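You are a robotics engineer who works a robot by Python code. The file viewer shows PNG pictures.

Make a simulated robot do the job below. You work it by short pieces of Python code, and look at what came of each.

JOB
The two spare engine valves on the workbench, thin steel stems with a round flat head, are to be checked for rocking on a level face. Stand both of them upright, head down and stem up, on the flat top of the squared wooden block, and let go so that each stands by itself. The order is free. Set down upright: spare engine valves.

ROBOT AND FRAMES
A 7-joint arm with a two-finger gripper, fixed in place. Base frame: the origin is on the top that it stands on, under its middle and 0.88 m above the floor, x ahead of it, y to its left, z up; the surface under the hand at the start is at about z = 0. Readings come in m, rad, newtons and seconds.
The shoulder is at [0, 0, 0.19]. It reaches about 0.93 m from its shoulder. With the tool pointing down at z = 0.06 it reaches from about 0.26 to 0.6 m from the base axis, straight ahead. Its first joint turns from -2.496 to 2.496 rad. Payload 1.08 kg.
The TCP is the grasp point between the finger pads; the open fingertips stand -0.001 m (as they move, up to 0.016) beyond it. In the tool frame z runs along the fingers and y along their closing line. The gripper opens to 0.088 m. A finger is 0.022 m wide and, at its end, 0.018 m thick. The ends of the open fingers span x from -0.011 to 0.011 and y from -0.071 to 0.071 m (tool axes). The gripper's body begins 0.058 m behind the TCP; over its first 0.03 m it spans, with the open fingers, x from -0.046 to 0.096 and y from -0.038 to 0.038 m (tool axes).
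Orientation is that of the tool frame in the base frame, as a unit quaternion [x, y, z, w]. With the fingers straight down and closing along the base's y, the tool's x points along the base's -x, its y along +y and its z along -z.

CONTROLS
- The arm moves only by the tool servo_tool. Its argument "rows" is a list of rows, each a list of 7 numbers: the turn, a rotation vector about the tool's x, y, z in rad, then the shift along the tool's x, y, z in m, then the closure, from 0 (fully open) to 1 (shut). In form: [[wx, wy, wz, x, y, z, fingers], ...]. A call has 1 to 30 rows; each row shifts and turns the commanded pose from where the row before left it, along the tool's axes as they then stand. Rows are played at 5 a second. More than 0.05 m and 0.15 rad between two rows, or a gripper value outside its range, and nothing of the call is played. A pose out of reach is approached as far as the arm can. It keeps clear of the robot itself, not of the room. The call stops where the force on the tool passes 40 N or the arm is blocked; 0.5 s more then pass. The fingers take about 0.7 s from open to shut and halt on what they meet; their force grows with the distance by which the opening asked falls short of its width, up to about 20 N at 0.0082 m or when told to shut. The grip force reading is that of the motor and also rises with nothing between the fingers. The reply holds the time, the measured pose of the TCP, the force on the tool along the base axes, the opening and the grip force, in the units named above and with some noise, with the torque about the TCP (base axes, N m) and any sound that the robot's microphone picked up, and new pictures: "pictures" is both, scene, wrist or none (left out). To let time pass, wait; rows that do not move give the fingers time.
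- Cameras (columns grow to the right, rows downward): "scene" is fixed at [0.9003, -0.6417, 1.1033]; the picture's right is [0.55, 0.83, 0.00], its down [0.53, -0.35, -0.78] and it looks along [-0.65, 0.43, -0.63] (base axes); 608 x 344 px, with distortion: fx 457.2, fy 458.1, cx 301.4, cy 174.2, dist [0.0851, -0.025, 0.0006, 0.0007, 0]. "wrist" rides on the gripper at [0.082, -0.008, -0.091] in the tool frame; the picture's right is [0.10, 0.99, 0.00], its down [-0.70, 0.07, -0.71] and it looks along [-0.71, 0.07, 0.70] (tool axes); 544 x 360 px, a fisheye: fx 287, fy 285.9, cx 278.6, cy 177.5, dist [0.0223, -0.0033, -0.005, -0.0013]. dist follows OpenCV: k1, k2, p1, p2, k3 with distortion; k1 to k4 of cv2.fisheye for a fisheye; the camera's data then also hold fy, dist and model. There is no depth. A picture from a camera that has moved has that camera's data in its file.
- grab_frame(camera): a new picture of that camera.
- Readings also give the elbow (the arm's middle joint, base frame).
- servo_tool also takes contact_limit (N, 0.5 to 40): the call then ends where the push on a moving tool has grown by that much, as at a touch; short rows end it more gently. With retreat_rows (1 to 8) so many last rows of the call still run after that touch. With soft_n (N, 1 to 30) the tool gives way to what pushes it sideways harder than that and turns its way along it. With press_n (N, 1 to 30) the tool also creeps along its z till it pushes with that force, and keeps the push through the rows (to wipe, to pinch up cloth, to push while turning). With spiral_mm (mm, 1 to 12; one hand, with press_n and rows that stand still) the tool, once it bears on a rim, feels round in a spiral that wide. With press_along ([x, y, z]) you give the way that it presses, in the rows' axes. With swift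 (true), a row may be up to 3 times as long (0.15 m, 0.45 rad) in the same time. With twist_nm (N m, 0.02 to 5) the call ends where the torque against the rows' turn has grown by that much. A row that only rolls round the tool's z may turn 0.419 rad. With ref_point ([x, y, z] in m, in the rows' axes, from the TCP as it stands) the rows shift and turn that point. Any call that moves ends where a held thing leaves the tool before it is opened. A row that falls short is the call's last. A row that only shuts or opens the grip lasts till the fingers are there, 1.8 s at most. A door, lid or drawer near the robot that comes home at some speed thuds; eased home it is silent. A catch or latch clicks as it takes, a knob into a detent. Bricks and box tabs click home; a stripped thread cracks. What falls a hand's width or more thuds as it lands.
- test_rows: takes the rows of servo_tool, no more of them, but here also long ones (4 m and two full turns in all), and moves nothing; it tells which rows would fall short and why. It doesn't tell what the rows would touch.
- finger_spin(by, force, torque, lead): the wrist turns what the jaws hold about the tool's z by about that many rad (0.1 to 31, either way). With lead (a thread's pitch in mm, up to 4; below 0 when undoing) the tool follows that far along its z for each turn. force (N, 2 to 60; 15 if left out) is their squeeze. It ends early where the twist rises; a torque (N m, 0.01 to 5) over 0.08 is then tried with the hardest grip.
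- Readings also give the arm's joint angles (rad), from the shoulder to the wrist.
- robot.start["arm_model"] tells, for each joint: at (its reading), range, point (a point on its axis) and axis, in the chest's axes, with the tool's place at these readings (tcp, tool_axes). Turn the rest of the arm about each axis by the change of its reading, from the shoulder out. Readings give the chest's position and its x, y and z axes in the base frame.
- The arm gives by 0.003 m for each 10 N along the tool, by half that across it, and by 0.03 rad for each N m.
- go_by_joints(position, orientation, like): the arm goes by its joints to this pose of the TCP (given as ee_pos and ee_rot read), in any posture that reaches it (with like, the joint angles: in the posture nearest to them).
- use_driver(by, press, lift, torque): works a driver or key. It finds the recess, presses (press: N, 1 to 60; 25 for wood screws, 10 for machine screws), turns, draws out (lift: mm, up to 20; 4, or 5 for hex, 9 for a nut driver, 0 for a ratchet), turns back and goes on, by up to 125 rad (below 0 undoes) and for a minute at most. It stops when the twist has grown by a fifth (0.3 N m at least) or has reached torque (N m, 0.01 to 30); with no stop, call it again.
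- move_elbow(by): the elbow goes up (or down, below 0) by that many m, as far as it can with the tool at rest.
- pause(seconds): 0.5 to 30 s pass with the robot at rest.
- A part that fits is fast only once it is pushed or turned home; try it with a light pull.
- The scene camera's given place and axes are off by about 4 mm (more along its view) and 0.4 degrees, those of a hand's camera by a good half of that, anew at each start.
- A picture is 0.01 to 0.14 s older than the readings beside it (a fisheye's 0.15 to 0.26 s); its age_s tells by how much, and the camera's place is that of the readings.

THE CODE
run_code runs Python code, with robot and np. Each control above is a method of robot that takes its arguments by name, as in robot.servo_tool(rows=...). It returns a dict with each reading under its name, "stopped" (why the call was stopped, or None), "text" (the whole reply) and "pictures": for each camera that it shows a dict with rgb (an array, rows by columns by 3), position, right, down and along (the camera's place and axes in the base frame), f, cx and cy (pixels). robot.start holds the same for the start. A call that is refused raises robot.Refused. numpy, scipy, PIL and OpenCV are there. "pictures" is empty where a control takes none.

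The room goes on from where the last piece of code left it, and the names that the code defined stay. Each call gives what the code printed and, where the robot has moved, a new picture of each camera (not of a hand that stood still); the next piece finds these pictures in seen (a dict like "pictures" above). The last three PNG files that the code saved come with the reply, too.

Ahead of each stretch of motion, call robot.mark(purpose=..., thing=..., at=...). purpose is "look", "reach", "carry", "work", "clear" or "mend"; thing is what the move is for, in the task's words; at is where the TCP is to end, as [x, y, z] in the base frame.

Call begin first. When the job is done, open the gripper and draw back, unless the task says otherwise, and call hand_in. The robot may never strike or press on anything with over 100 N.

Request:
begin()

```text
The code runs in /workdir/runs/start0.
time_s: 0.0
ee_pos: [-0.0098, 0.4991, 0.326]
ee_rot: [0.0, 1.0, 0.0, 0.0]
force: [0.2, -0.2, 0.5]
moment: [0.02, 0.0, 0.03]
grip_width: 0.0879
finger_force: 0.2
joint angles: [-1.225, 0.258, -0.232, 0.154, 0.328, 0.564, 1.602]
elbow: [-0.0073, 0.3096, 0.557]
chest position: [0.0006, -0.0002, 0.2742]
chest axes: [[1.0, -0.0004, 0.0], [0.0004, 1.0, 0.0], [0.0, 0.0, 1.0]]
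at 0 s; pictures: scene, wrist
```

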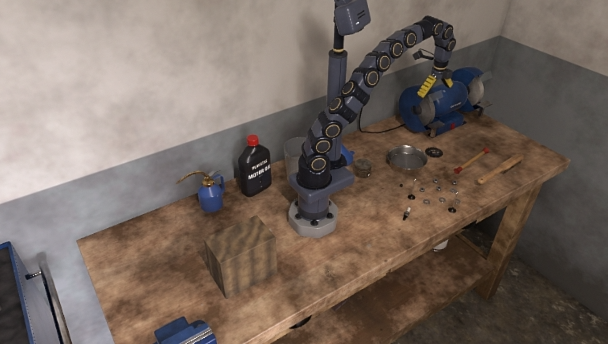

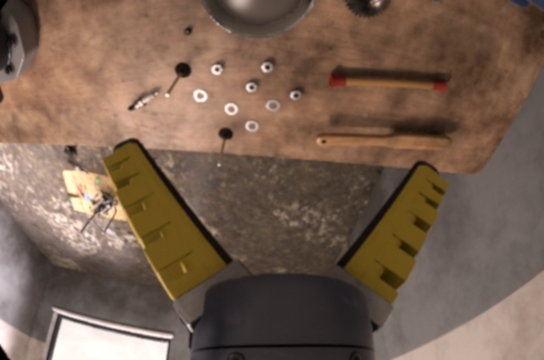

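```python
import cv2, json
from PIL import Image
s=robot.start
for k,v in s.items():
    if k!='pictures': print(k, v)
for c,p in s['pictures'].items():
    print(c,{k:v for k,v in p.items() if k!='rgb'})
def crop(rgb,box,sc,name):
    x0,y0,x1,y1=box
    im=cv2.resize(rgb[y0:y1,x0:x1],None,fx=sc,fy=sc,interpolation=cv2.INTER_CUBIC)
    Image.fromarray(im).save(name)
S0=s['pictures']['scene'];W0=s['pictures']['wrist']
crop(S0['rgb'],(370,140,530,240),7,'a.png')
crop(S0['rgb'],(180,190,350,310),7,'b.png')
crop(W0['rgb'],(110,20,330,180),5,'c.png')
```

```text
stopped None
text time_s: 0.0
ee_pos: [-0.0098, 0.4991, 0.326]
ee_rot: [0.0, 1.0, 0.0, 0.0]
force: [0.2, -0.2, 0.5]
moment: [0.02, 0.0, 0.03]
grip_width: 0.0879
finger_force: 0.2
joint angles: [-1.225, 0.258, -0.232, 0.154, 0.328, 0.564, 1.602]
elbow: [-0.0073, 0.3096, 0.557]
chest position: [0.0006, -0.0002, 0.2742]
chest axes: [[1.0, -0.0004, 0.0], [0.0004, 1.0, 0.0], [0.0, 0.0, 1.0]]
time_s 0.0
ee_pos [-0.0098, 0.4991, 0.326]
ee_rot [0.0, 1.0, 0.0, 0.0]
force [0.2, -0.2, 0.5]
moment [0.02, 0.0, 0.03]
grip_width 0.0879
finger_force 0.2
joint angles [-1.225, 0.258, -0.232, 0.154, 0.328, 0.564, 1.602]
elbow [-0.0073, 0.3096, 0.557]
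chest position [0.0006, -0.0002, 0.2742]
chest axes [[1.0, -0.0004, 0.0], [0.0004, 1.0, 0.0], [0.0, 0.0, 1.0]]
arm_model {'at': [-1.22487, 0.25796, -0.23195, 0.15394, 0.32812, 0.56304, 1.60204], 'range': [[-2.46091, 2.46091], [-0.41888, 0.64577], [-0.62832, 0.62832], [-0.29671, 0.64577], [-2.86234, 2.86234], [-0.68068, 0.68068], [-3.00197, 3.00197]], 'point': [[0.0, 0.0, -0.085], [0.0142, 0.0395, 0.103], [0.0283, 0.1166, 0.1821], [-0.0044, 0.3097, 0.2843], [-0.0061, 0.3654, 0.2909], [-0.0102, 0.4991, 0.2258], [-0.0102, 0.4991, 0.1658]], 'axis': [[0.0, 0.0, -1.0], [-2.8223, 1.0171, 0.0], [0.4849, 1.3455, -1.3981], [-3.7896, 0.0358, -1.2798], [-0.0306, 0.9925, 0.1184], [-2.9986, -0.0924, 0.0002], [-0.0001, 0.0001, -1.0]], 'slides': [False, False, False, False, False, False, False], 'tcp': [-0.0102, 0.4991, 0.0509], 'tool_axes': [[-1.0, 0.0004, 0.0001], [0.0004, 1.0, 0.0001], [-0.0001, 0.0001, -1.0]]}
scene {'position': array([ 0.9003, -0.6417,  1.1033]), 'right': array([0.5507, 0.8347, 0.    ]), 'down': array([ 0.5268, -0.3476, -0.7757]), 'along': array([-0.6475,  0.4271, -0.6312]), 'f': 457.2, 'cx': 301.4, 'cy': 174.2, 'fy': 458.1, 'dist': array([ 0.0851, -0.025 ,  0.0006,  0.0007,  0.    ]), 'model': 'radial', 'age_s': 0.041}
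wrist {'position': array([-0.0913,  0.4913,  0.4175]), 'right': array([-0.1017,  0.9948,  0.    ]), 'down': array([0.7012, 0.0717, 0.7093]), 'along': array([ 0.7056,  0.0722, -0.7049]), 'f': 287.0, 'cx': 278.6, 'cy': 177.5, 'fy': 285.9, 'dist': array([ 0.0223, -0.0033, -0.005 , -0.0013]), 'model': 'fisheye', 'age_s': 0.236}
at 0 s; pictures: a.png, b.png, c.png
```

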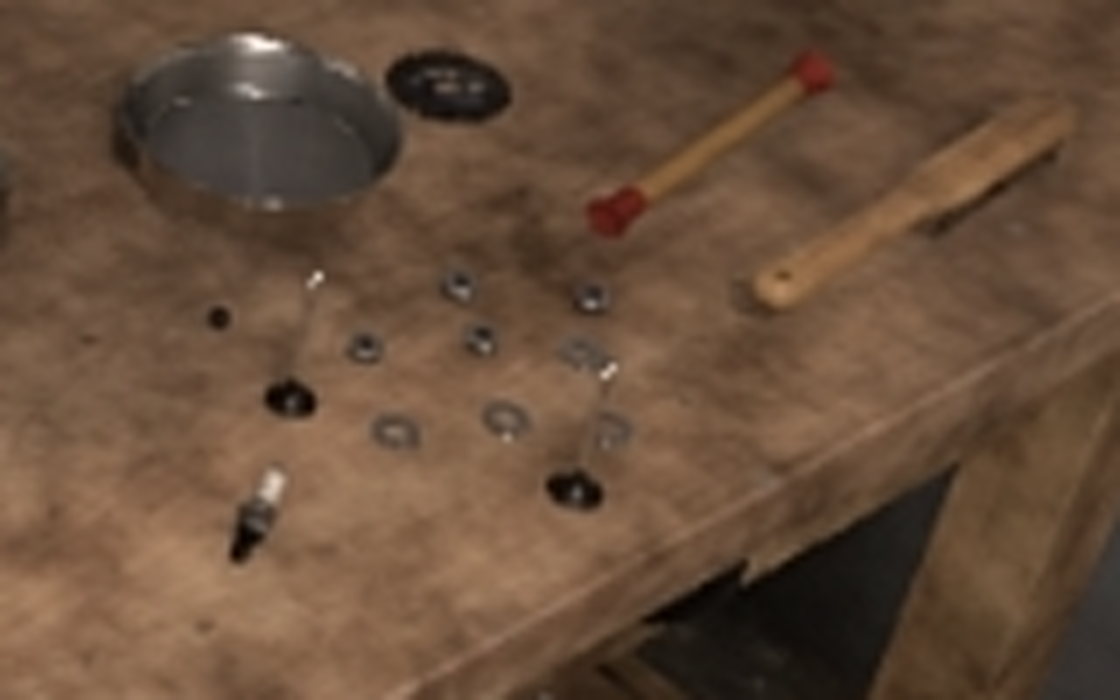

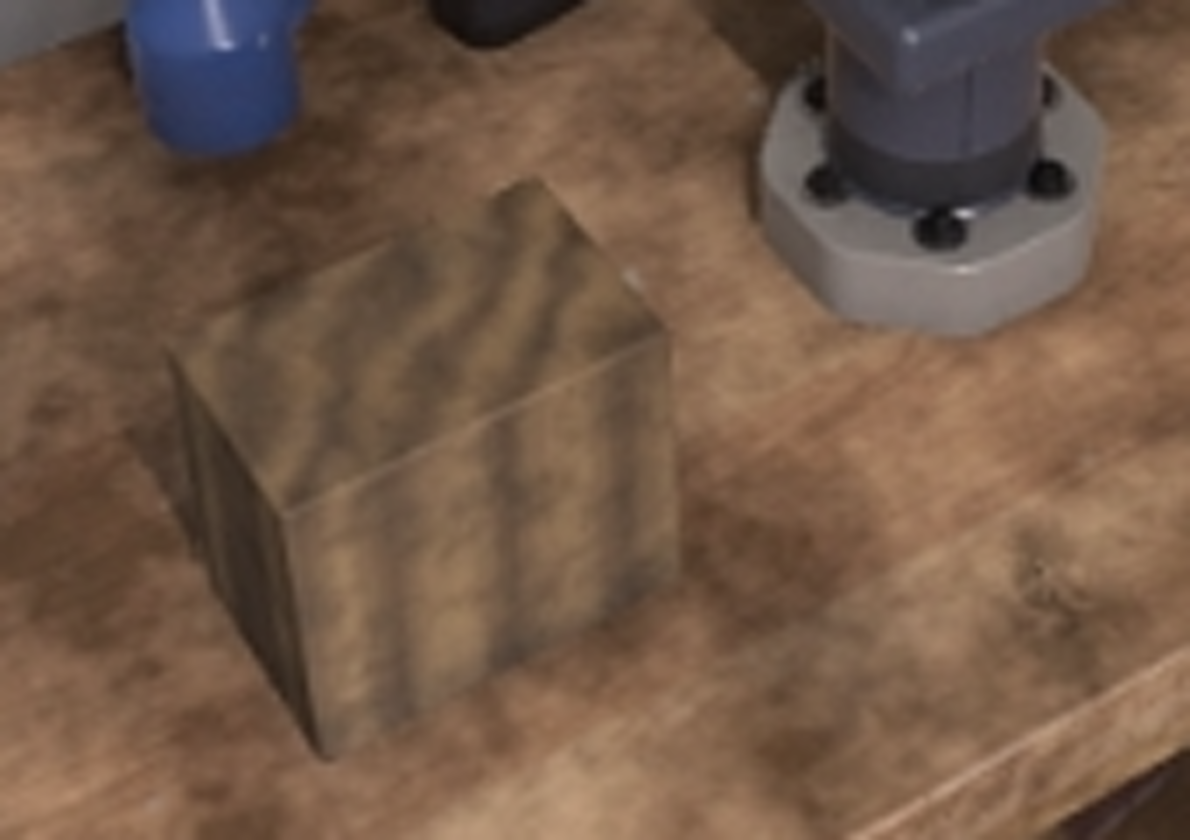

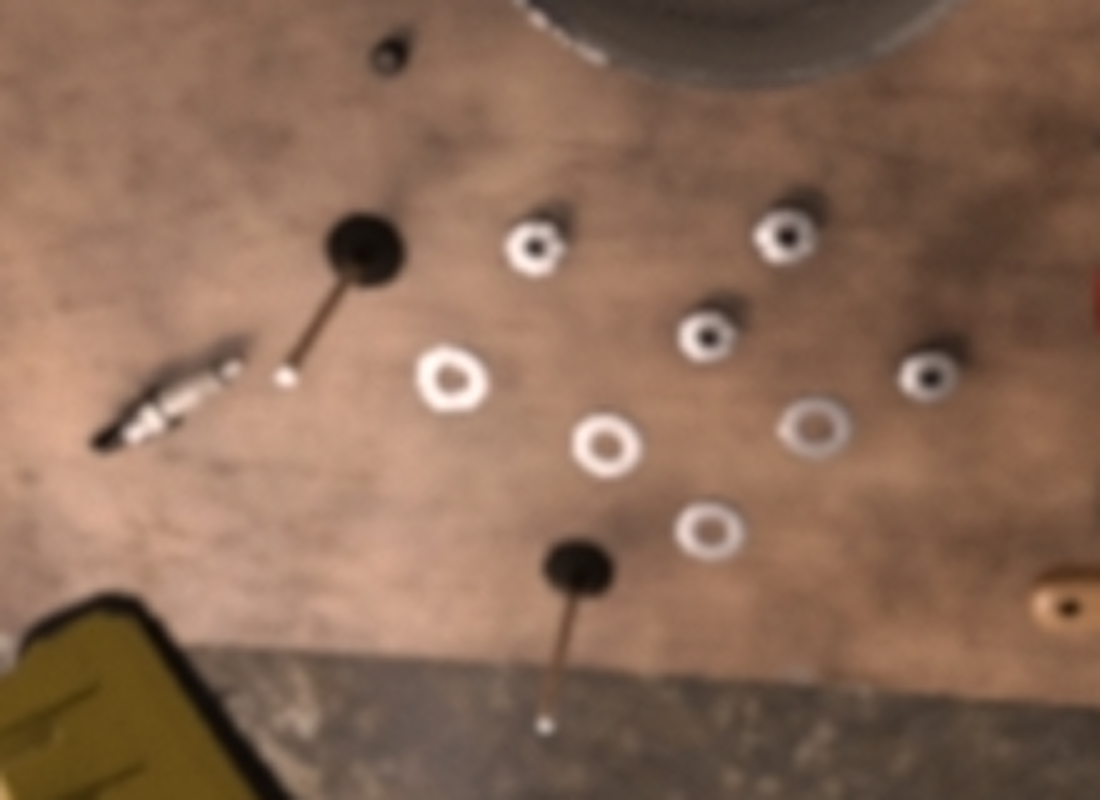

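```python
from scipy.spatial.transform import Rotation as Rot
from scipy.optimize import least_squares
def KD(p):
    return np.array([[p['f'],0,p['cx']],[0,p.get('fy',p['f']),p['cy']],[0,0,1.]]),np.array(p['dist'],float)
def RC(p): return np.array([p['right'],p['down'],p['along']],float)
def ray(p,uv):
    K,D=KD(p); pt=np.array(uv,float).reshape(1,1,2)
    n=(cv2.fisheye.undistortPoints(pt,K,D) if p['model']=='fisheye' else cv2.undistortPoints(pt,K,D)).ravel()
    d=RC(p).T@np.array([n[0],n[1],1]); return np.array(p['position'],float),d/np.linalg.norm(d)
def proj(p,X):
    K,D=KD(p); X=np.atleast_2d(np.array(X,float)); c=(X-p['position'])@RC(p).T
    if p['model']=='fisheye':
        r=np.hypot(c[:,0],c[:,1]); th=np.arctan2(r,c[:,2]); td=th*(1+D[0]*th**2+D[1]*th**4+D[2]*th**6+D[3]*th**8)
        return np.c_[K[0,0]*td*c[:,0]/r+K[0,2],K[1,1]*td*c[:,1]/r+K[1,2]]
    return cv2.projectPoints(c.reshape(-1,1,3),np.zeros(3),np.zeros(3),K,D)[0].reshape(-1,2)
def onz(p,uv,z):
    o,d=ray(p,uv); return o+d*(z-o[2])/d[2]
def tri(*obs):
    A=np.zeros((3,3));b=np.zeros(3);L=[]
    for p,uv in obs:
        o,d=ray(p,uv);M=np.eye(3)-np.outer(d,d);A+=M;b+=M@o;L.append((o,M))
    X=np.linalg.solve(A,b); return X,[round(float(np.linalg.norm(M@(X-o))),4) for o,M in L]
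def un(box,sc,x,y): return (box[0]+(x+.5)/sc-.5, box[1]+(y+.5)/sc-.5)
np.set_printoptions(precision=4,suppress=True)
a=lambda x,y:un((370,140),7,x,y); b=lambda x,y:un((180,190),7,x,y); c=lambda x,y:un((110,20),5,x,y)
for n,pa,pc in [('h1',(290,399),(365,249)),('t1',(317,277),(286,377)),('h2',(574,491),(579,568)),('t2',(609,370),(544,725)),('w1',(396,432),(452,379)),('w2',(506,420),(607,445)),('w3',(608,431),(710,531)),('n1',(365,347),(535,247)),('n2',(459,285),(786,236)),('n3',(591,296),(929,376))]:
    print(n,tri((S0,a(*pa)),(W0,c(*pc))),onz(S0,a(*pa),0.002),onz(W0,c(*pc),0.002))
for n,p in [('bfl',(325,762)),('bfr',(682,585)),('bbl',(212,590))]: print(n,onz(S0,b(*p),0))
for z in (0.14,0.15,0.16,0.17):
    print(z,[onz(S0,b(*p),z) for p in [(287,515),(668,330),(537,175),(165,345)]])
```

```text
h1 (array([0.0957, 0.3588, 0.0057]), [0.0009, 0.0009]) [0.0924 0.3614 0.002 ] [0.0981 0.3582 0.002 ]
t1 (array([0.0969, 0.3591, 0.0872]), [0.001, 0.001]) [0.0289 0.4421 0.002 ] [0.1464 0.3258 0.002 ]
h2 (array([0.2193, 0.4272, 0.0044]), [0.0001, 0.0001]) [0.2179 0.4296 0.002 ] [0.2211 0.4267 0.002 ]
t2 (array([0.221 , 0.4265, 0.0854]), [0.0008, 0.0008]) [0.1651 0.5131 0.002 ] [0.3004 0.4108 0.002 ]
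w1 (array([0.1426, 0.3852, 0.0058]), [0.0005, 0.0005]) [0.1397 0.3882 0.002 ] [0.1451 0.3846 0.002 ]
w2 (array([0.1657, 0.4374, 0.0055]), [0.0, 0.0]) [0.1633 0.4408 0.002 ] [0.1679 0.437  0.002 ]
w3 (array([0.1987, 0.4737, 0.0051]), [0.0001, 0.0001]) [0.1968 0.477  0.002 ] [0.2008 0.4735 0.002 ]
n1 (array([0.091 , 0.4146, 0.0107]), [0.0009, 0.0009]) [0.084  0.4223 0.002 ] [0.0956 0.4136 0.002 ]
n2 (array([0.0821, 0.4909, 0.0112]), [0.0006, 0.0006]) [0.0749 0.4999 0.002 ] [0.0864 0.4913 0.002 ]
n3 (array([0.1261, 0.5403, 0.0118]), [0.0001, 0.0001]) [0.1192 0.5507 0.002 ] [0.1314 0.5415 0.002 ]
bfl [ 0.1173 -0.3828  0.    ]
bfr [ 0.1212 -0.2159  0.    ]
bbl [ 0.0117 -0.3847  0.    ]
0.14 [array([ 0.1076, -0.3787,  0.14  ]), array([ 0.1061, -0.2081,  0.14  ]), array([-0.0023, -0.2089,  0.14  ]), array([ 0.0005, -0.3816,  0.14  ])]
0.15 [array([ 0.1158, -0.3814,  0.15  ]), array([ 0.1143, -0.2126,  0.15  ]), array([ 0.007 , -0.2134,  0.15  ]), array([ 0.0098, -0.3843,  0.15  ])]
0.16 [array([ 0.124 , -0.3841,  0.16  ]), array([ 0.1226, -0.2171,  0.16  ]), array([ 0.0164, -0.2179,  0.16  ]), array([ 0.0192, -0.387 ,  0.16  ])]
0.17 [array([ 0.1323, -0.3869,  0.17  ]), array([ 0.1308, -0.2216,  0.17  ]), array([ 0.0258, -0.2224,  0.17  ]), array([ 0.0285, -0.3897,  0.17  ])]
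at 0 s; pictures: none, as the robot has not moved
```

```python
def avg(cam,n=6):
    fr=[robot.grab_frame(camera=cam)['pictures'][cam] for _ in range(n)]
    p=dict(fr[-1]); p['rgb']=np.clip(np.mean([f['rgb'].astype(float) for f in fr],0)+.5,0,255).astype(np.uint8)
    for k in ('position','right','down','along'): p[k]=np.mean([f[k] for f in fr],0)
    return p
SA=avg('scene',8); WA=avg('wrist',8)
crop(SA['rgb'],(130,0,608,344),3,'a.png'); crop(SA['rgb'],(190,205,290,305),10,'b.png'); crop(WA['rgb'],(0,0,544,360),2.5,'c.png')
RD=Rot.from_quat([0,1,0,0])
def Ryaw(deg): return Rot.from_euler('z',deg,degrees=True)*RD
def torows(p0,R0,poses):
    rows=[];p=np.array(p0,float);R=R0
    for q,Q,g in poses:
        q=np.array(q,float)
        rows.append([float(v) for v in list((R.inv()*Q).as_rotvec())+list(R.inv().apply(q-p))+[g]]);p=q;R=Q
    return rows
for yaw in (0,-90):
    P=[((0.096,0.359,0.125),Ryaw(0),.6),((0.096,0.359,0.065),Ryaw(0),.6),((0.096,0.359,0.15),Ryaw(0),1),((0.27,0.25,0.24),Ryaw(yaw*.25),1),((0.36,0,0.27),Ryaw(yaw*.5),1),((0.26,-0.24,0.27),Ryaw(yaw*.75),1),((0.066,-0.335,0.27),Ryaw(yaw),1),((0.066,-0.335,0.22),Ryaw(yaw),1),((0.066,-0.335,0.29),Ryaw(yaw),1),((0.066,-0.265,0.29),Ryaw(yaw),1),((0.066,-0.265,0.22),Ryaw(yaw),1)]
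    print(yaw,robot.test_rows(rows=torows(s['ee_pos'],RD,P))['text'])
```

```text
0 would fall short: row 1, 2, 3, 4, 5, 6, 7, 8, 9, 10, 11 (row 1: the arm would meet the robot's body; short by 0.197 m and 0.0 rad; another posture of the arm reaches the last pose)
-90 would fall short: row 1, 2, 3, 4, 5, 6, 7, 8, 9, 10, 11 (row 1: the arm would meet the robot's body; short by 0.197 m and 0.0 rad; another posture of the arm reaches the last pose)
at 0 s; pictures: scene, wrist, a.png, b.png, c.png
```

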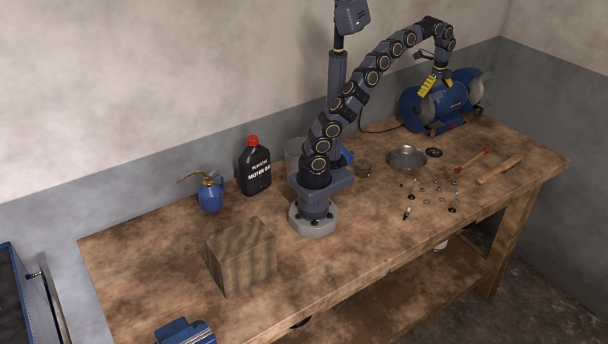

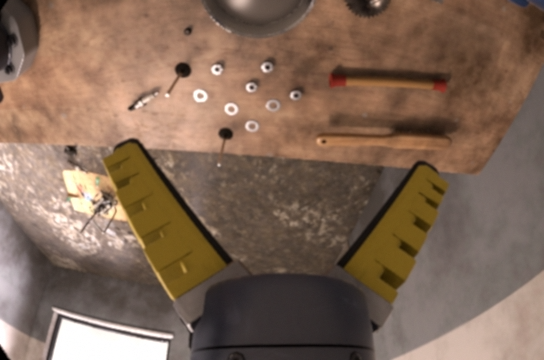

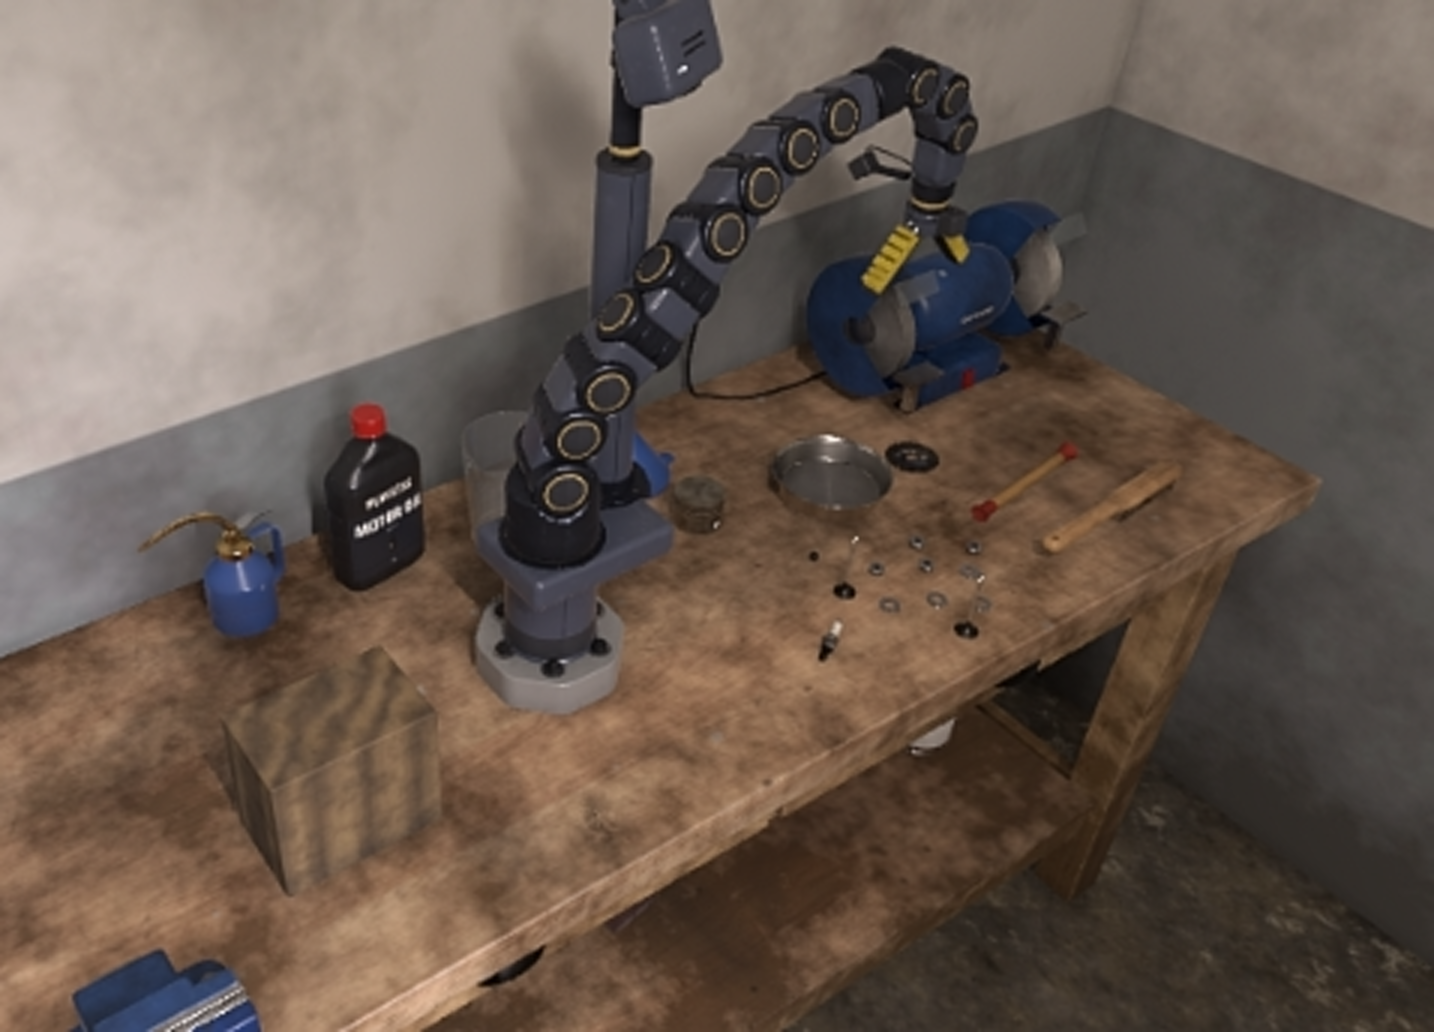

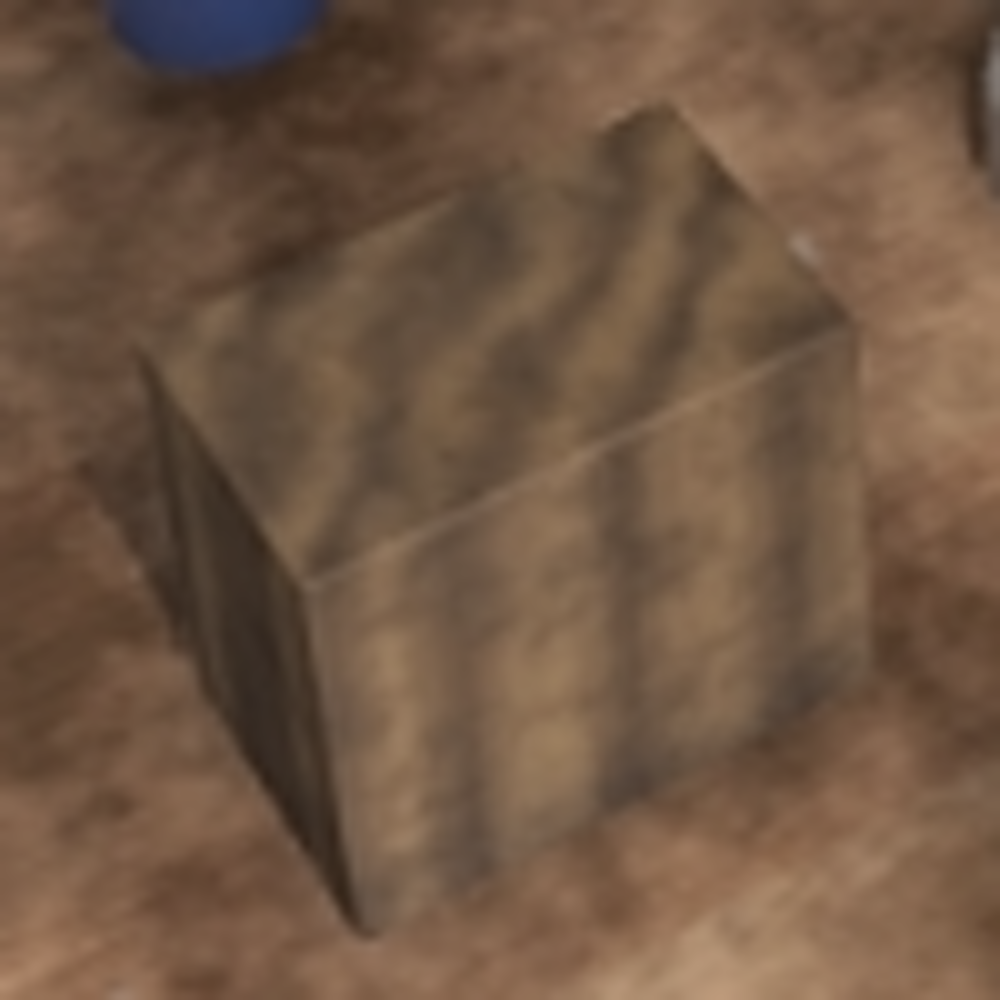

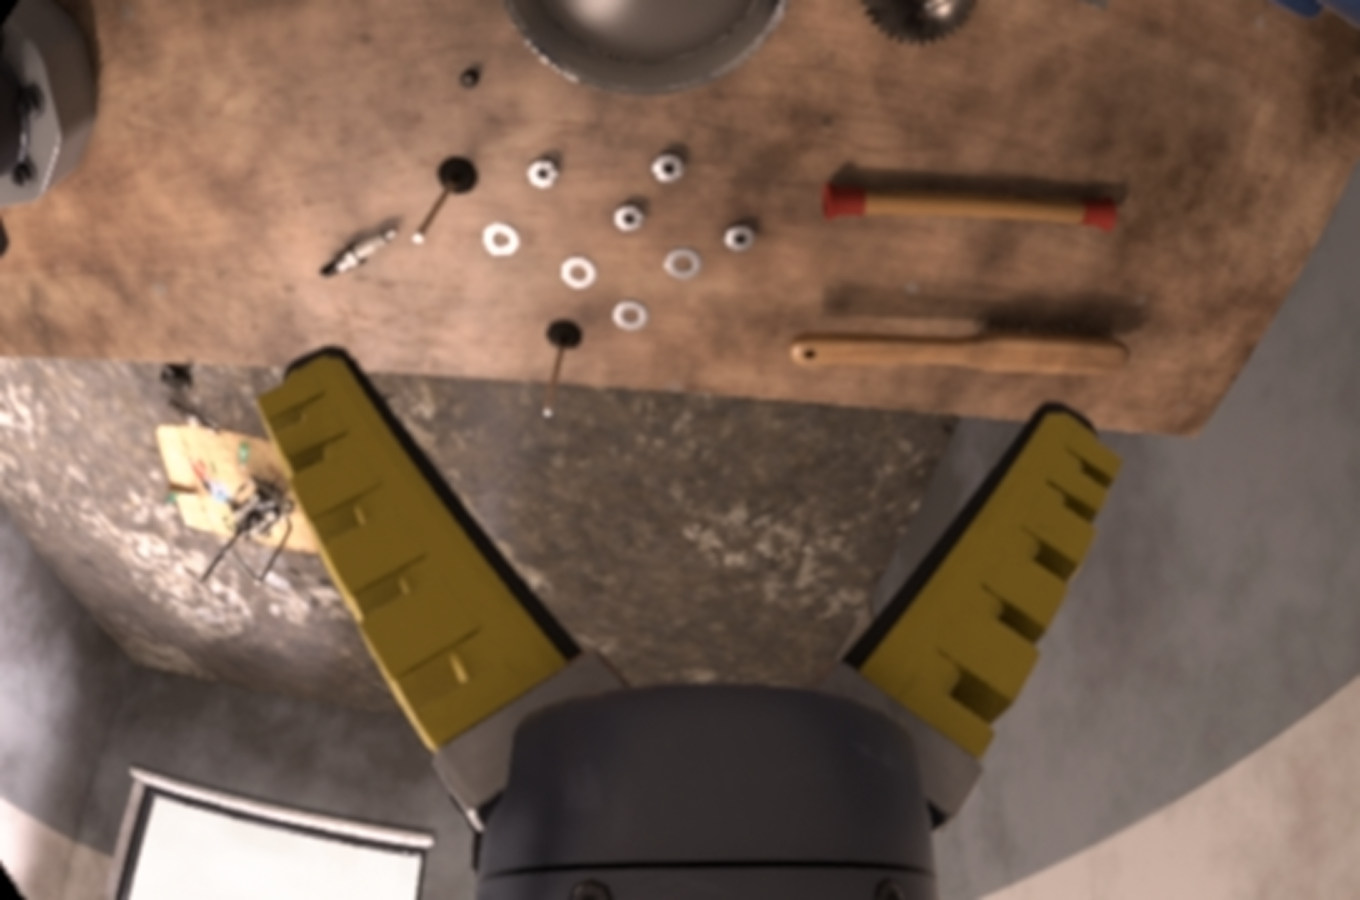

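```python
def T(P,p0=None,R0=None):
    return robot.test_rows(rows=torows(s['ee_pos'] if p0 is None else p0,RD if R0 is None else R0,P))['text']
for yaw in (0,30,60,-30):
    print('V2',yaw,T([((0.22,0.427,0.125),Ryaw(yaw),.6),((0.22,0.427,0.065),Ryaw(yaw),.6)]))
    print('V1',yaw,T([((0.096,0.359,0.125),Ryaw(yaw),.6),((0.096,0.359,0.065),Ryaw(yaw),.6)]))
    print('V1 via',yaw,T([((0.13,0.46,0.22),Ryaw(yaw),.6),((0.096,0.359,0.125),Ryaw(yaw),.6),((0.096,0.359,0.065),Ryaw(yaw),.6)]))
print(robot.test_rows(rows=[[0,0,0,-0.02,0,0,0]]))
```

```text
V2 0 every row is in reach
V1 0 would fall short: row 1, 2 (row 1: the arm would meet the robot's body; short by 0.197 m and 0.0 rad; another posture of the arm reaches the last pose)
V1 via 0 every row is in reach
V2 30 every row is in reach
V1 30 would fall short: row 1, 2 (row 1: the arm would meet the robot's body; short by 0.197 m and 0.384 rad; another posture of the arm reaches the last pose)
V1 via 30 every row is in reach
V2 60 every row is in reach
V1 60 would fall short: row 1, 2 (row 1: the arm would meet the robot's body; short by 0.198 m and 0.785 rad; another posture of the arm reaches the last pose)
V1 via 60 every row is in reach
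V2 -30 every row is in reach
V1 -30 would fall short: row 1, 2 (row 1: the arm would meet the robot's body; short by 0.197 m and 0.384 rad; another posture of the arm reaches the last pose)
V1 via -30 every row is in reach
{'stopped': None, 'text': 'every row is in reach', 'every row is in reach': '', 'pictures': {}}
at 0 s; pictures: scene, wrist
```

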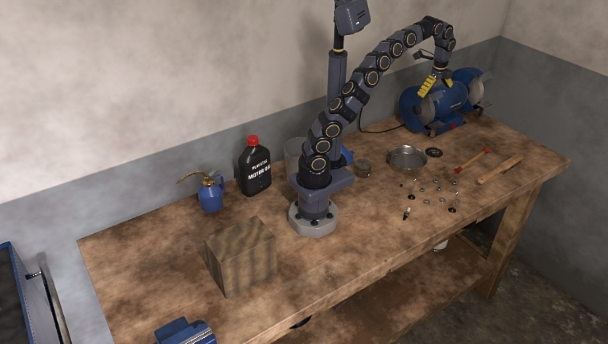

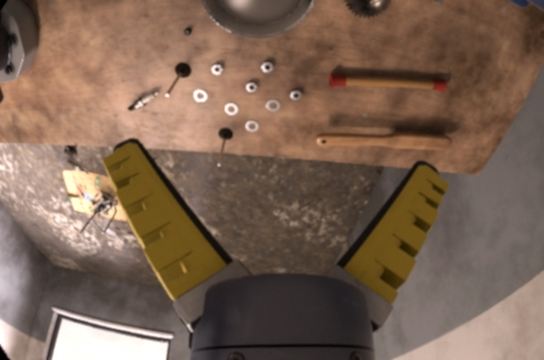

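```python
b=lambda x,y:un((190,205),10,x,y)
obs={(1,-1,1):b(308,588),(1,1,1):b(853,325),(-1,1,1):b(664,99),(-1,-1,1):b(137,345),(1,-1,0):b(366,942),(1,1,0):b(874,680)}
def corner(v,k):
    cx,cy,hx,hy,h,t=v
    return np.array([cx+np.cos(t)*k[0]*hx-np.sin(t)*k[1]*hy,cy+np.sin(t)*k[0]*hx+np.cos(t)*k[1]*hy,h*k[2]])
fit=least_squares(lambda v:np.concatenate([proj(SA,corner(v,k))[0]-uv for k,uv in obs.items()]),[.066,-.3,.054,.085,.155,0])
print(fit.x,fit.fun)
def arc(pa,pb,ya,yb,n,g):
    aa,ab=np.arctan2(pa[1],pa[0]),np.arctan2(pb[1],pb[0]);ra,rb=np.hypot(*pa[:2]),np.hypot(*pb[:2])
    return [(((ra+(rb-ra)*t)*np.cos(aa+(ab-aa)*t),(ra+(rb-ra)*t)*np.sin(aa+(ab-aa)*t),pa[2]+(pb[2]-pa[2])*t),Ryaw(ya+(yb-ya)*t),g) for t in np.linspace(0,1,n+1)[1:]]
for y0,y1 in ((0,0),(0,-90),(0,-60)):
    P=[((0.22,0.427,0.125),Ryaw(y0),.6),((0.22,0.427,0.065),Ryaw(y0),.6),((0.22,0.427,0.11),Ryaw(y0),1)]+arc((0.22,0.427,0.11),(0.066,-0.335,0.27),y0,y1,6,1)+[((0.066,-0.335,0.215),Ryaw(y1),1),((0.066,-0.335,0.29),Ryaw(y1),.6)]+arc((0.066,-0.335,0.29),(0.096,0.359,0.125),y1,y0,6,.6)+[((0.096,0.359,0.065),Ryaw(y0),.6),((0.096,0.359,0.11),Ryaw(y0),1)]+arc((0.096,0.359,0.11),(0.066,-0.265,0.27),y0,y1,6,1)+[((0.066,-0.265,0.215),Ryaw(y1),1),((0.066,-0.265,0.33),Ryaw(y1),.6)]
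    print(y0,y1,len(P),T(P))
```

```text
[ 0.0651 -0.2996  0.0535  0.0843  0.1535  0.0105] [ 0.0078  0.1796  0.0534 -0.1187  0.1089  0.3434  0.051  -0.424   0.0084
  0.3292 -0.2405 -0.3195]
0 0 27 every row is in reach
0 -90 27 every row is in reach
0 -60 27 every row is in reach
at 0 s; pictures: scene, wrist
```

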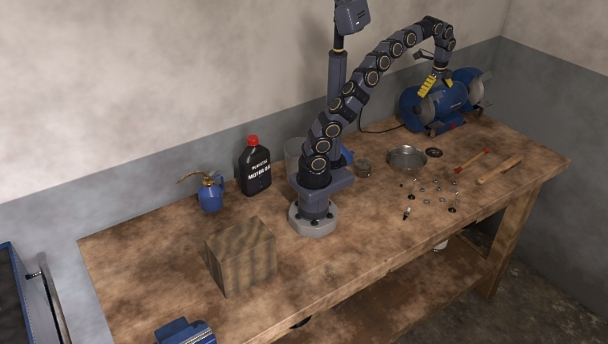

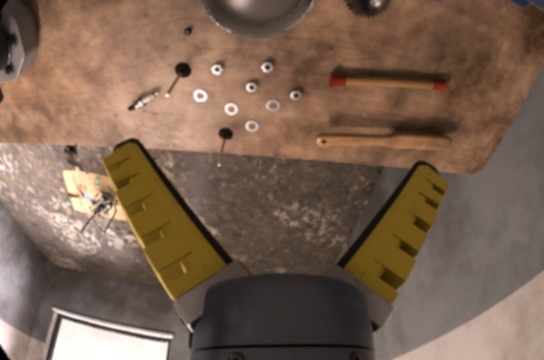

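```python
from scipy.spatial.transform import Slerp
from math import comb
last=s
def bez(C,n=400):
    C=np.array(C,float);m=len(C)-1;t=np.linspace(0,1,n)[:,None]
    return sum(comb(m,i)*t**i*(1-t)**(m-i)*C[i] for i in range(m+1))
def timed(pts,R0,R1,g0,g1,n,ramp=.3,rot_span=(0,1)):
    L=np.r_[0,np.cumsum(np.linalg.norm(np.diff(pts,axis=0),axis=1))]
    t=(np.arange(n)+.5)/n; v=np.sin(np.pi/2*np.minimum(1,np.minimum(t,1-t)/ramp)); u=np.cumsum(v)/v.sum(); u[-1]=1
    sl=Slerp([0,1],Rot.concatenate([R0,R1]))
    return [(np.array([np.interp(k*L[-1],L,pts[:,i]) for i in range(3)]),sl(float(np.clip((k-rot_span[0])/(rot_span[1]-rot_span[0]),0,1))),float(g0+(g1-g0)*k)) for k in u]
def cur(): return np.array(last['ee_pos']),Rot.from_quat(last['ee_rot'])
def play(P,start=None,**kw):
    global last
    p,R=cur() if start is None else start
    rows=torows(p,R,P); t=robot.test_rows(rows=rows)['text']
    assert 'every row' in t,t
    last=robot.servo_tool(rows=rows,**kw); print(last['text']); return last
p,R=cur(); G=np.array([0.2205,0.427,0.125])
P=timed(bez([p,(0.2,0.45,0.27),G]),R,RD,0,.6,11)
robot.mark(purpose='reach',thing='spare engine valve',at=[0.2205,0.427,0.065])
play(P)
W1=avg('wrist',4);S1=avg('scene',4)
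crop(W1['rgb'],(180,40,380,260),5,'a.png');crop(S1['rgb'],(410,130,510,230),9,'b.png')
print(proj(W1,[(0.2205,0.427,0.003),(0.2205,0.427,0.085),last['ee_pos']]))
```

```text
time_s: 2.7
ee_pos: [0.2192, 0.425, 0.1254]
ee_rot: [0.0, 1.0, -0.001, 0.0]
force: [-0.1, -0.7, -0.1]
moment: [-0.01, -0.03, 0.03]
grip_width: 0.037
finger_force: 3.6
joint angles: [-0.956, 0.309, -0.129, 0.326, 0.197, 0.302, 1.042]
elbow: [0.1527, 0.311, 0.4676]
joints allow a turn about the tool's z of: [1.92, -3.491]
chest position: [0.0006, -0.0002, 0.2742]
chest axes: [[1.0, 0.0, 0.0], [0.0, 1.0, 0.0], [0.0, 0.0, 1.0]]
[[279.2806  58.642 ]
 [279.2592 113.4522]
 [274.9046 160.6041]]
at 3 s; pictures: scene, wrist, a.png, b.png
```

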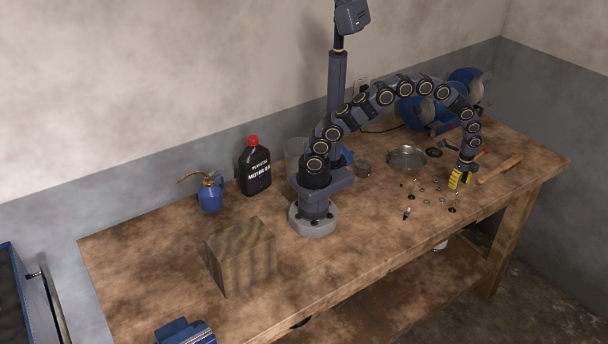

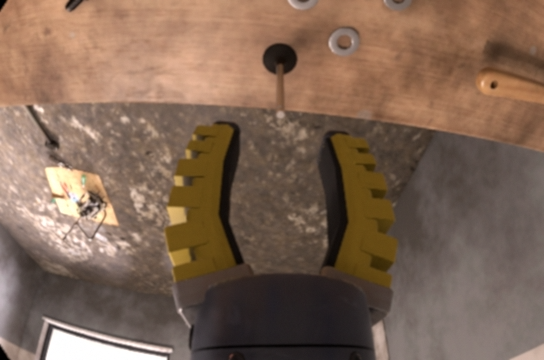

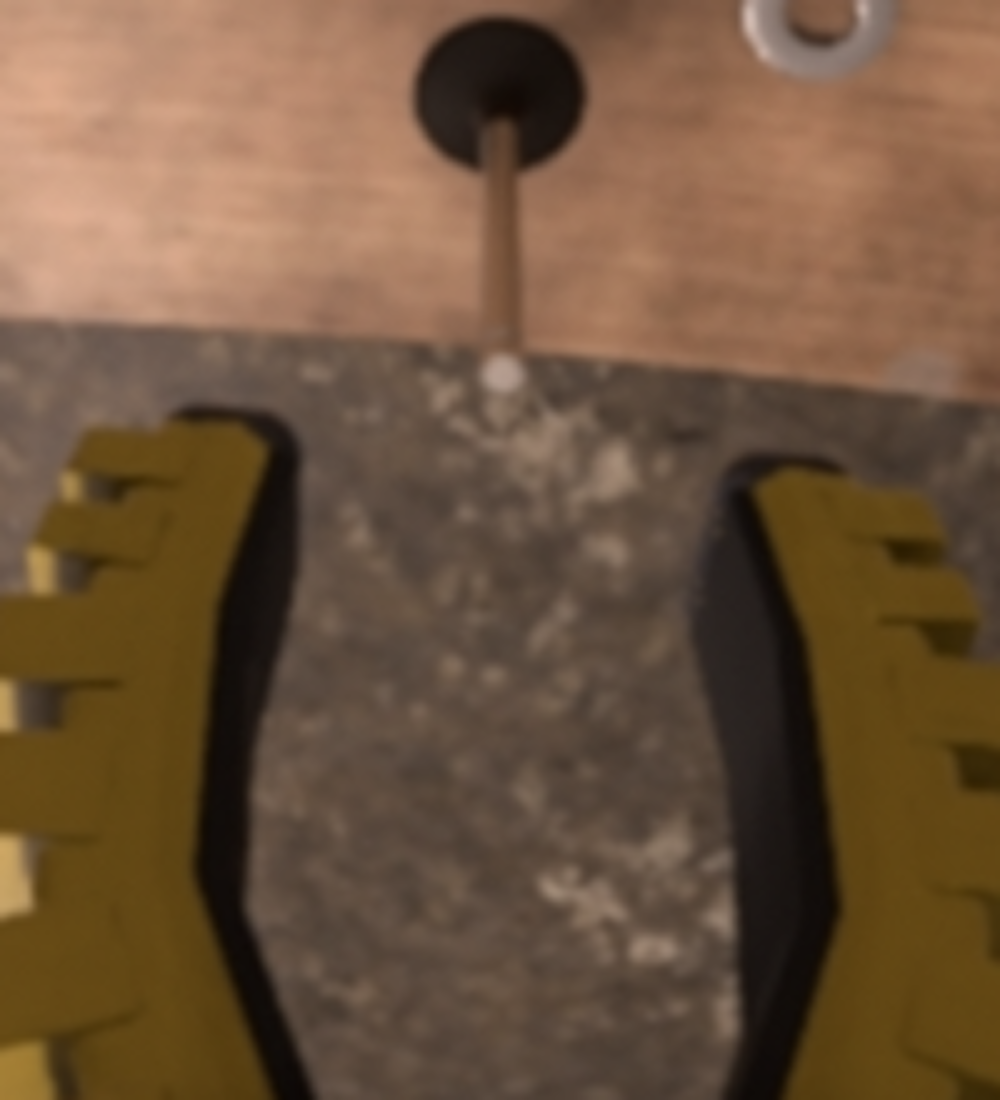

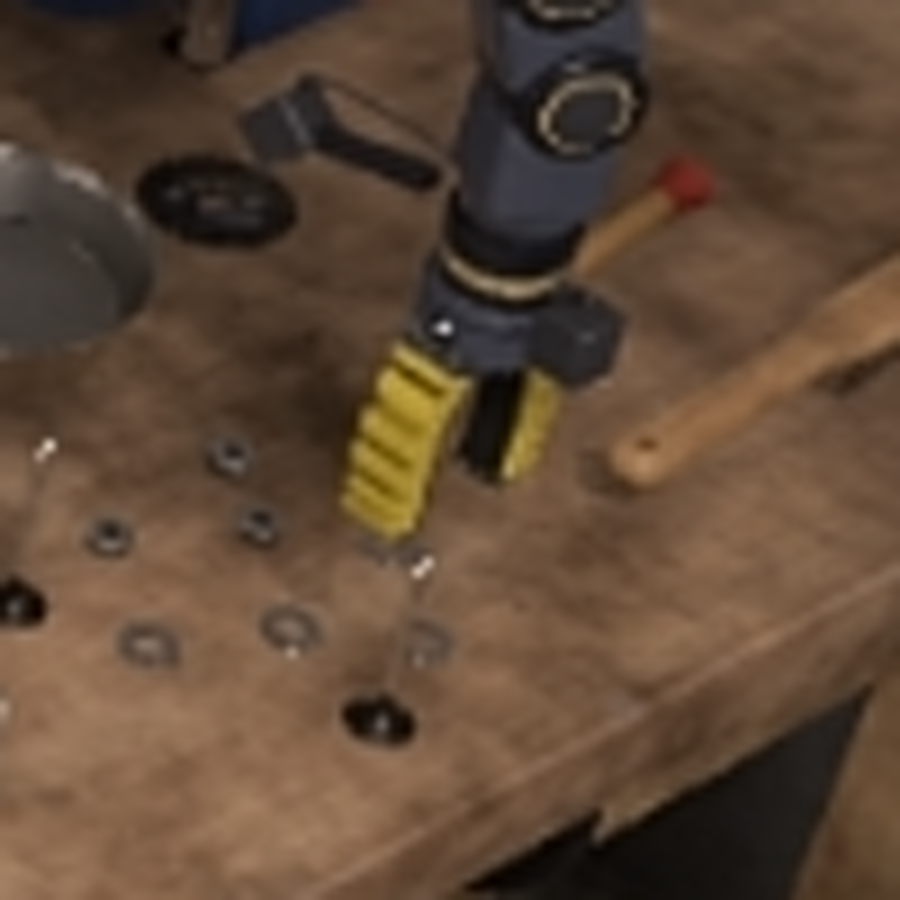

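```python
a=lambda x,y:un((180,40),5,x,y)
p,R=cur()
def totool(W,uv,x=0.011):
    p,R=cur();o,d=ray(W,uv);o=R.inv().apply(o-p);d=R.inv().apply(d);return o+d*(x-o[0])/d[0]
print(R.inv().apply(W1['position']-p))
for l,r in [((268,445),(750,487)),((220,605),(805,645)),((197,870),(838,915))]:
    L,Rr=totool(W1,a(*l)),totool(W1,a(*r));print(L,Rr,(L+Rr)/2)
print('head',onz(W1,a(500,94),0.002),onz(W1,a(415,94),0.002),onz(W1,a(585,94),0.002))
print(tri((W1,a(500,94)),(W0,c(579,568))))
print('top',tri((W1,a(503,373)),(W0,c(544,725)),(S0,un((370,140),7,609,370))),totool(W1,a(503,373),-0.0015))
print(totool(W1,a(482,373),-0.0015),totool(W1,a(524,373),-0.0015))
```

```text
[ 0.0814 -0.0068 -0.0922]
[ 0.011  -0.0186  0.0059] [0.011  0.0224 0.0057] [0.011  0.0019 0.0058]
[ 0.011  -0.0197 -0.0145] [ 0.011   0.0241 -0.014 ] [ 0.011   0.0022 -0.0143]
[ 0.011  -0.0179 -0.0389] [ 0.011   0.0224 -0.0394] [ 0.011   0.0022 -0.0391]
head [0.2207 0.4273 0.002 ] [0.2219 0.4141 0.002 ] [0.2192 0.4404 0.002 ]
(array([0.22  , 0.4271, 0.0036]), [0.0001, 0.0001])
top (array([0.2208, 0.4269, 0.0853]), [0.0006, 0.0007, 0.001]) [-0.0015  0.0026  0.04  ]
[-0.0015  0.0003  0.0396] [-0.0015  0.0049  0.0404]
at 3 s; pictures: none, as the robot has not moved
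```

```python
def tcp_of(W,R): return W['position']-R.apply([0.0815,-0.0078,-0.0915])
p=tcp_of(W1,RD);print(p)
G=np.array([p[0]+0.001,p[1]+0.0004,0.062])
P=timed(bez([p,G]),RD,RD,.6,.75,6,ramp=.5)
play(P,start=(p,RD))
W2=avg('wrist',3);crop(W2['rgb'],(180,60,380,280),5,'a.png');print(tcp_of(W2,RD))
```

```text
[0.2193 0.4262 0.1261]
time_s: 4.3
ee_pos: [0.2231, 0.4274, 0.0587]
ee_rot: [0.0, 1.0, -0.003, -0.002]
force: [0.5, -0.1, -0.1]
moment: [-0.02, 0.03, -0.01]
grip_width: 0.0233
finger_force: 4.0
joint angles: [-0.934, 0.367, -0.143, 0.316, 0.188, 0.258, 1.056]
elbow: [0.1647, 0.3267, 0.415]
joints allow a turn about the tool's z of: [1.92, -4.014]
chest position: [0.0006, -0.0002, 0.2742]
chest axes: [[1.0, 0.0, 0.0], [0.0, 1.0, 0.0], [0.0, 0.0, 1.0]]
[0.2224 0.4281 0.0606]
at 4 s; pictures: scene, wrist, a.png
```

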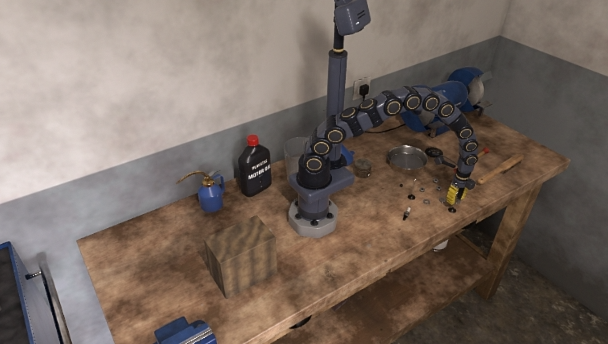

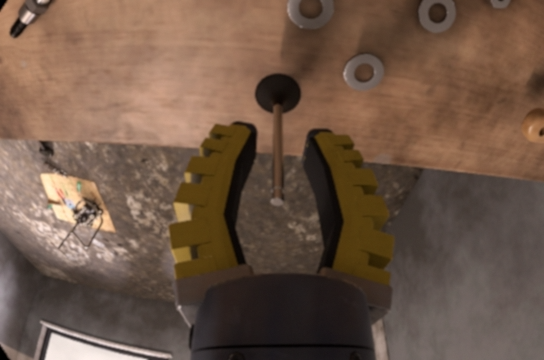

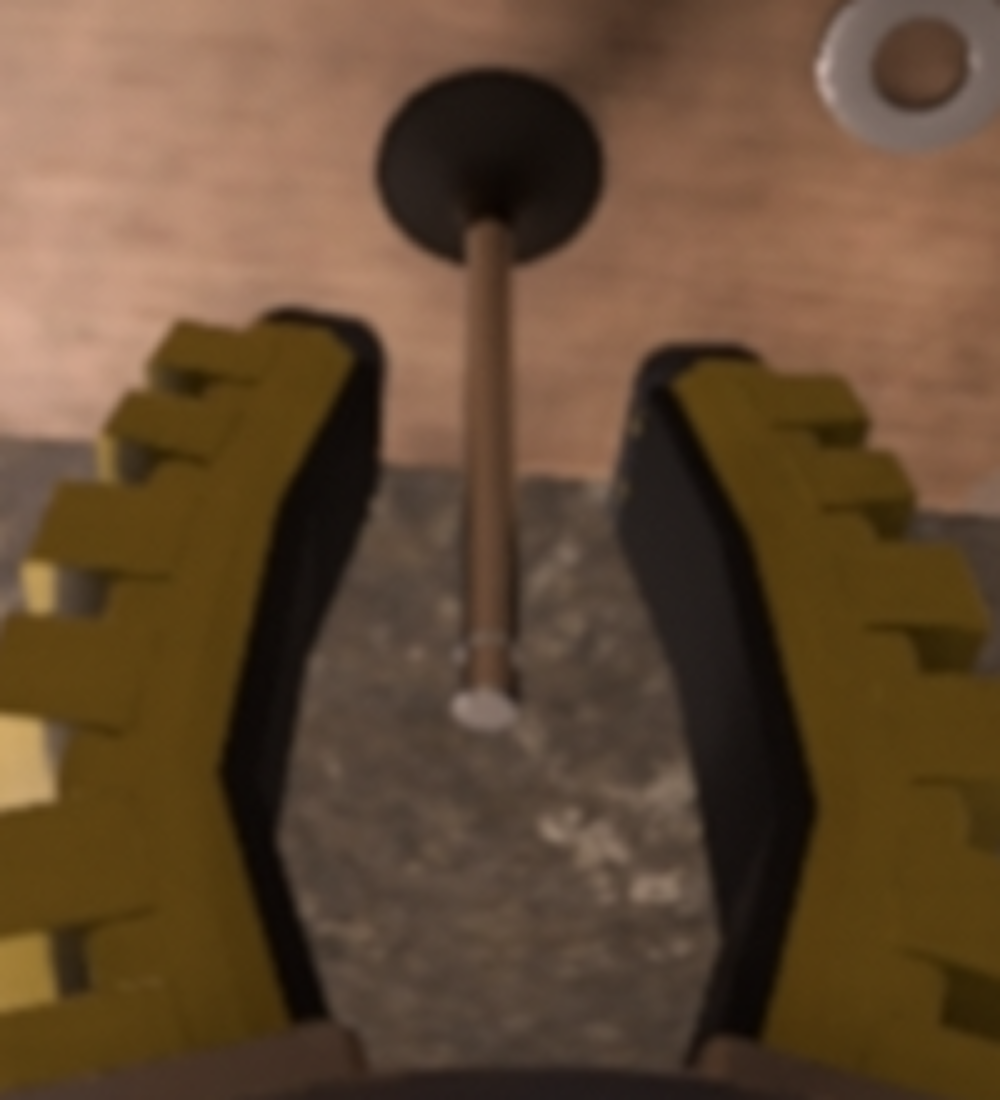

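```python
cmd=(np.array([0.2215,0.4274,0.061]),RD)
def go(P,**kw):
    global cmd
    r=play(P,start=cmd,**kw)
    cmd=(np.array(P[-1][0],float),P[-1][1]) if r['stopped'] is None else cur()
    return r
G=cmd[0]+[-0.001,-0.001,0]
go([(G,RD,.8),(G,RD,.86),(G,RD,1.)])
W3=avg('wrist',3);crop(W3['rgb'],(180,60,380,280),5,'a.png');print(tcp_of(W3,RD))
S3=avg('scene',4);crop(S3['rgb'],(420,160,490,230),12,'b.png')
```

```text
time_s: 5.5
ee_pos: [0.2202, 0.4265, 0.0617]
ee_rot: [0.0, 1.0, -0.002, -0.001]
force: [0.1, -0.5, 3.0]
mean force: [-0.15, -0.42, 1.58]
moment: [-0.02, -0.04, 0.0]
grip_width: 0.0
finger_force: 15.5
joint angles: [-0.939, 0.363, -0.143, 0.321, 0.192, 0.257, 1.054]
elbow: [0.1615, 0.3244, 0.4191]
joints allow a turn about the tool's z of: [1.92, -4.014]
chest position: [0.0006, -0.0002, 0.2742]
chest axes: [[1.0, 0.0, 0.0], [0.0, 1.0, 0.0], [0.0, 0.0, 1.0]]
[0.2207 0.4261 0.0615]
at 6 s; pictures: scene, wrist, a.png, b.png
```

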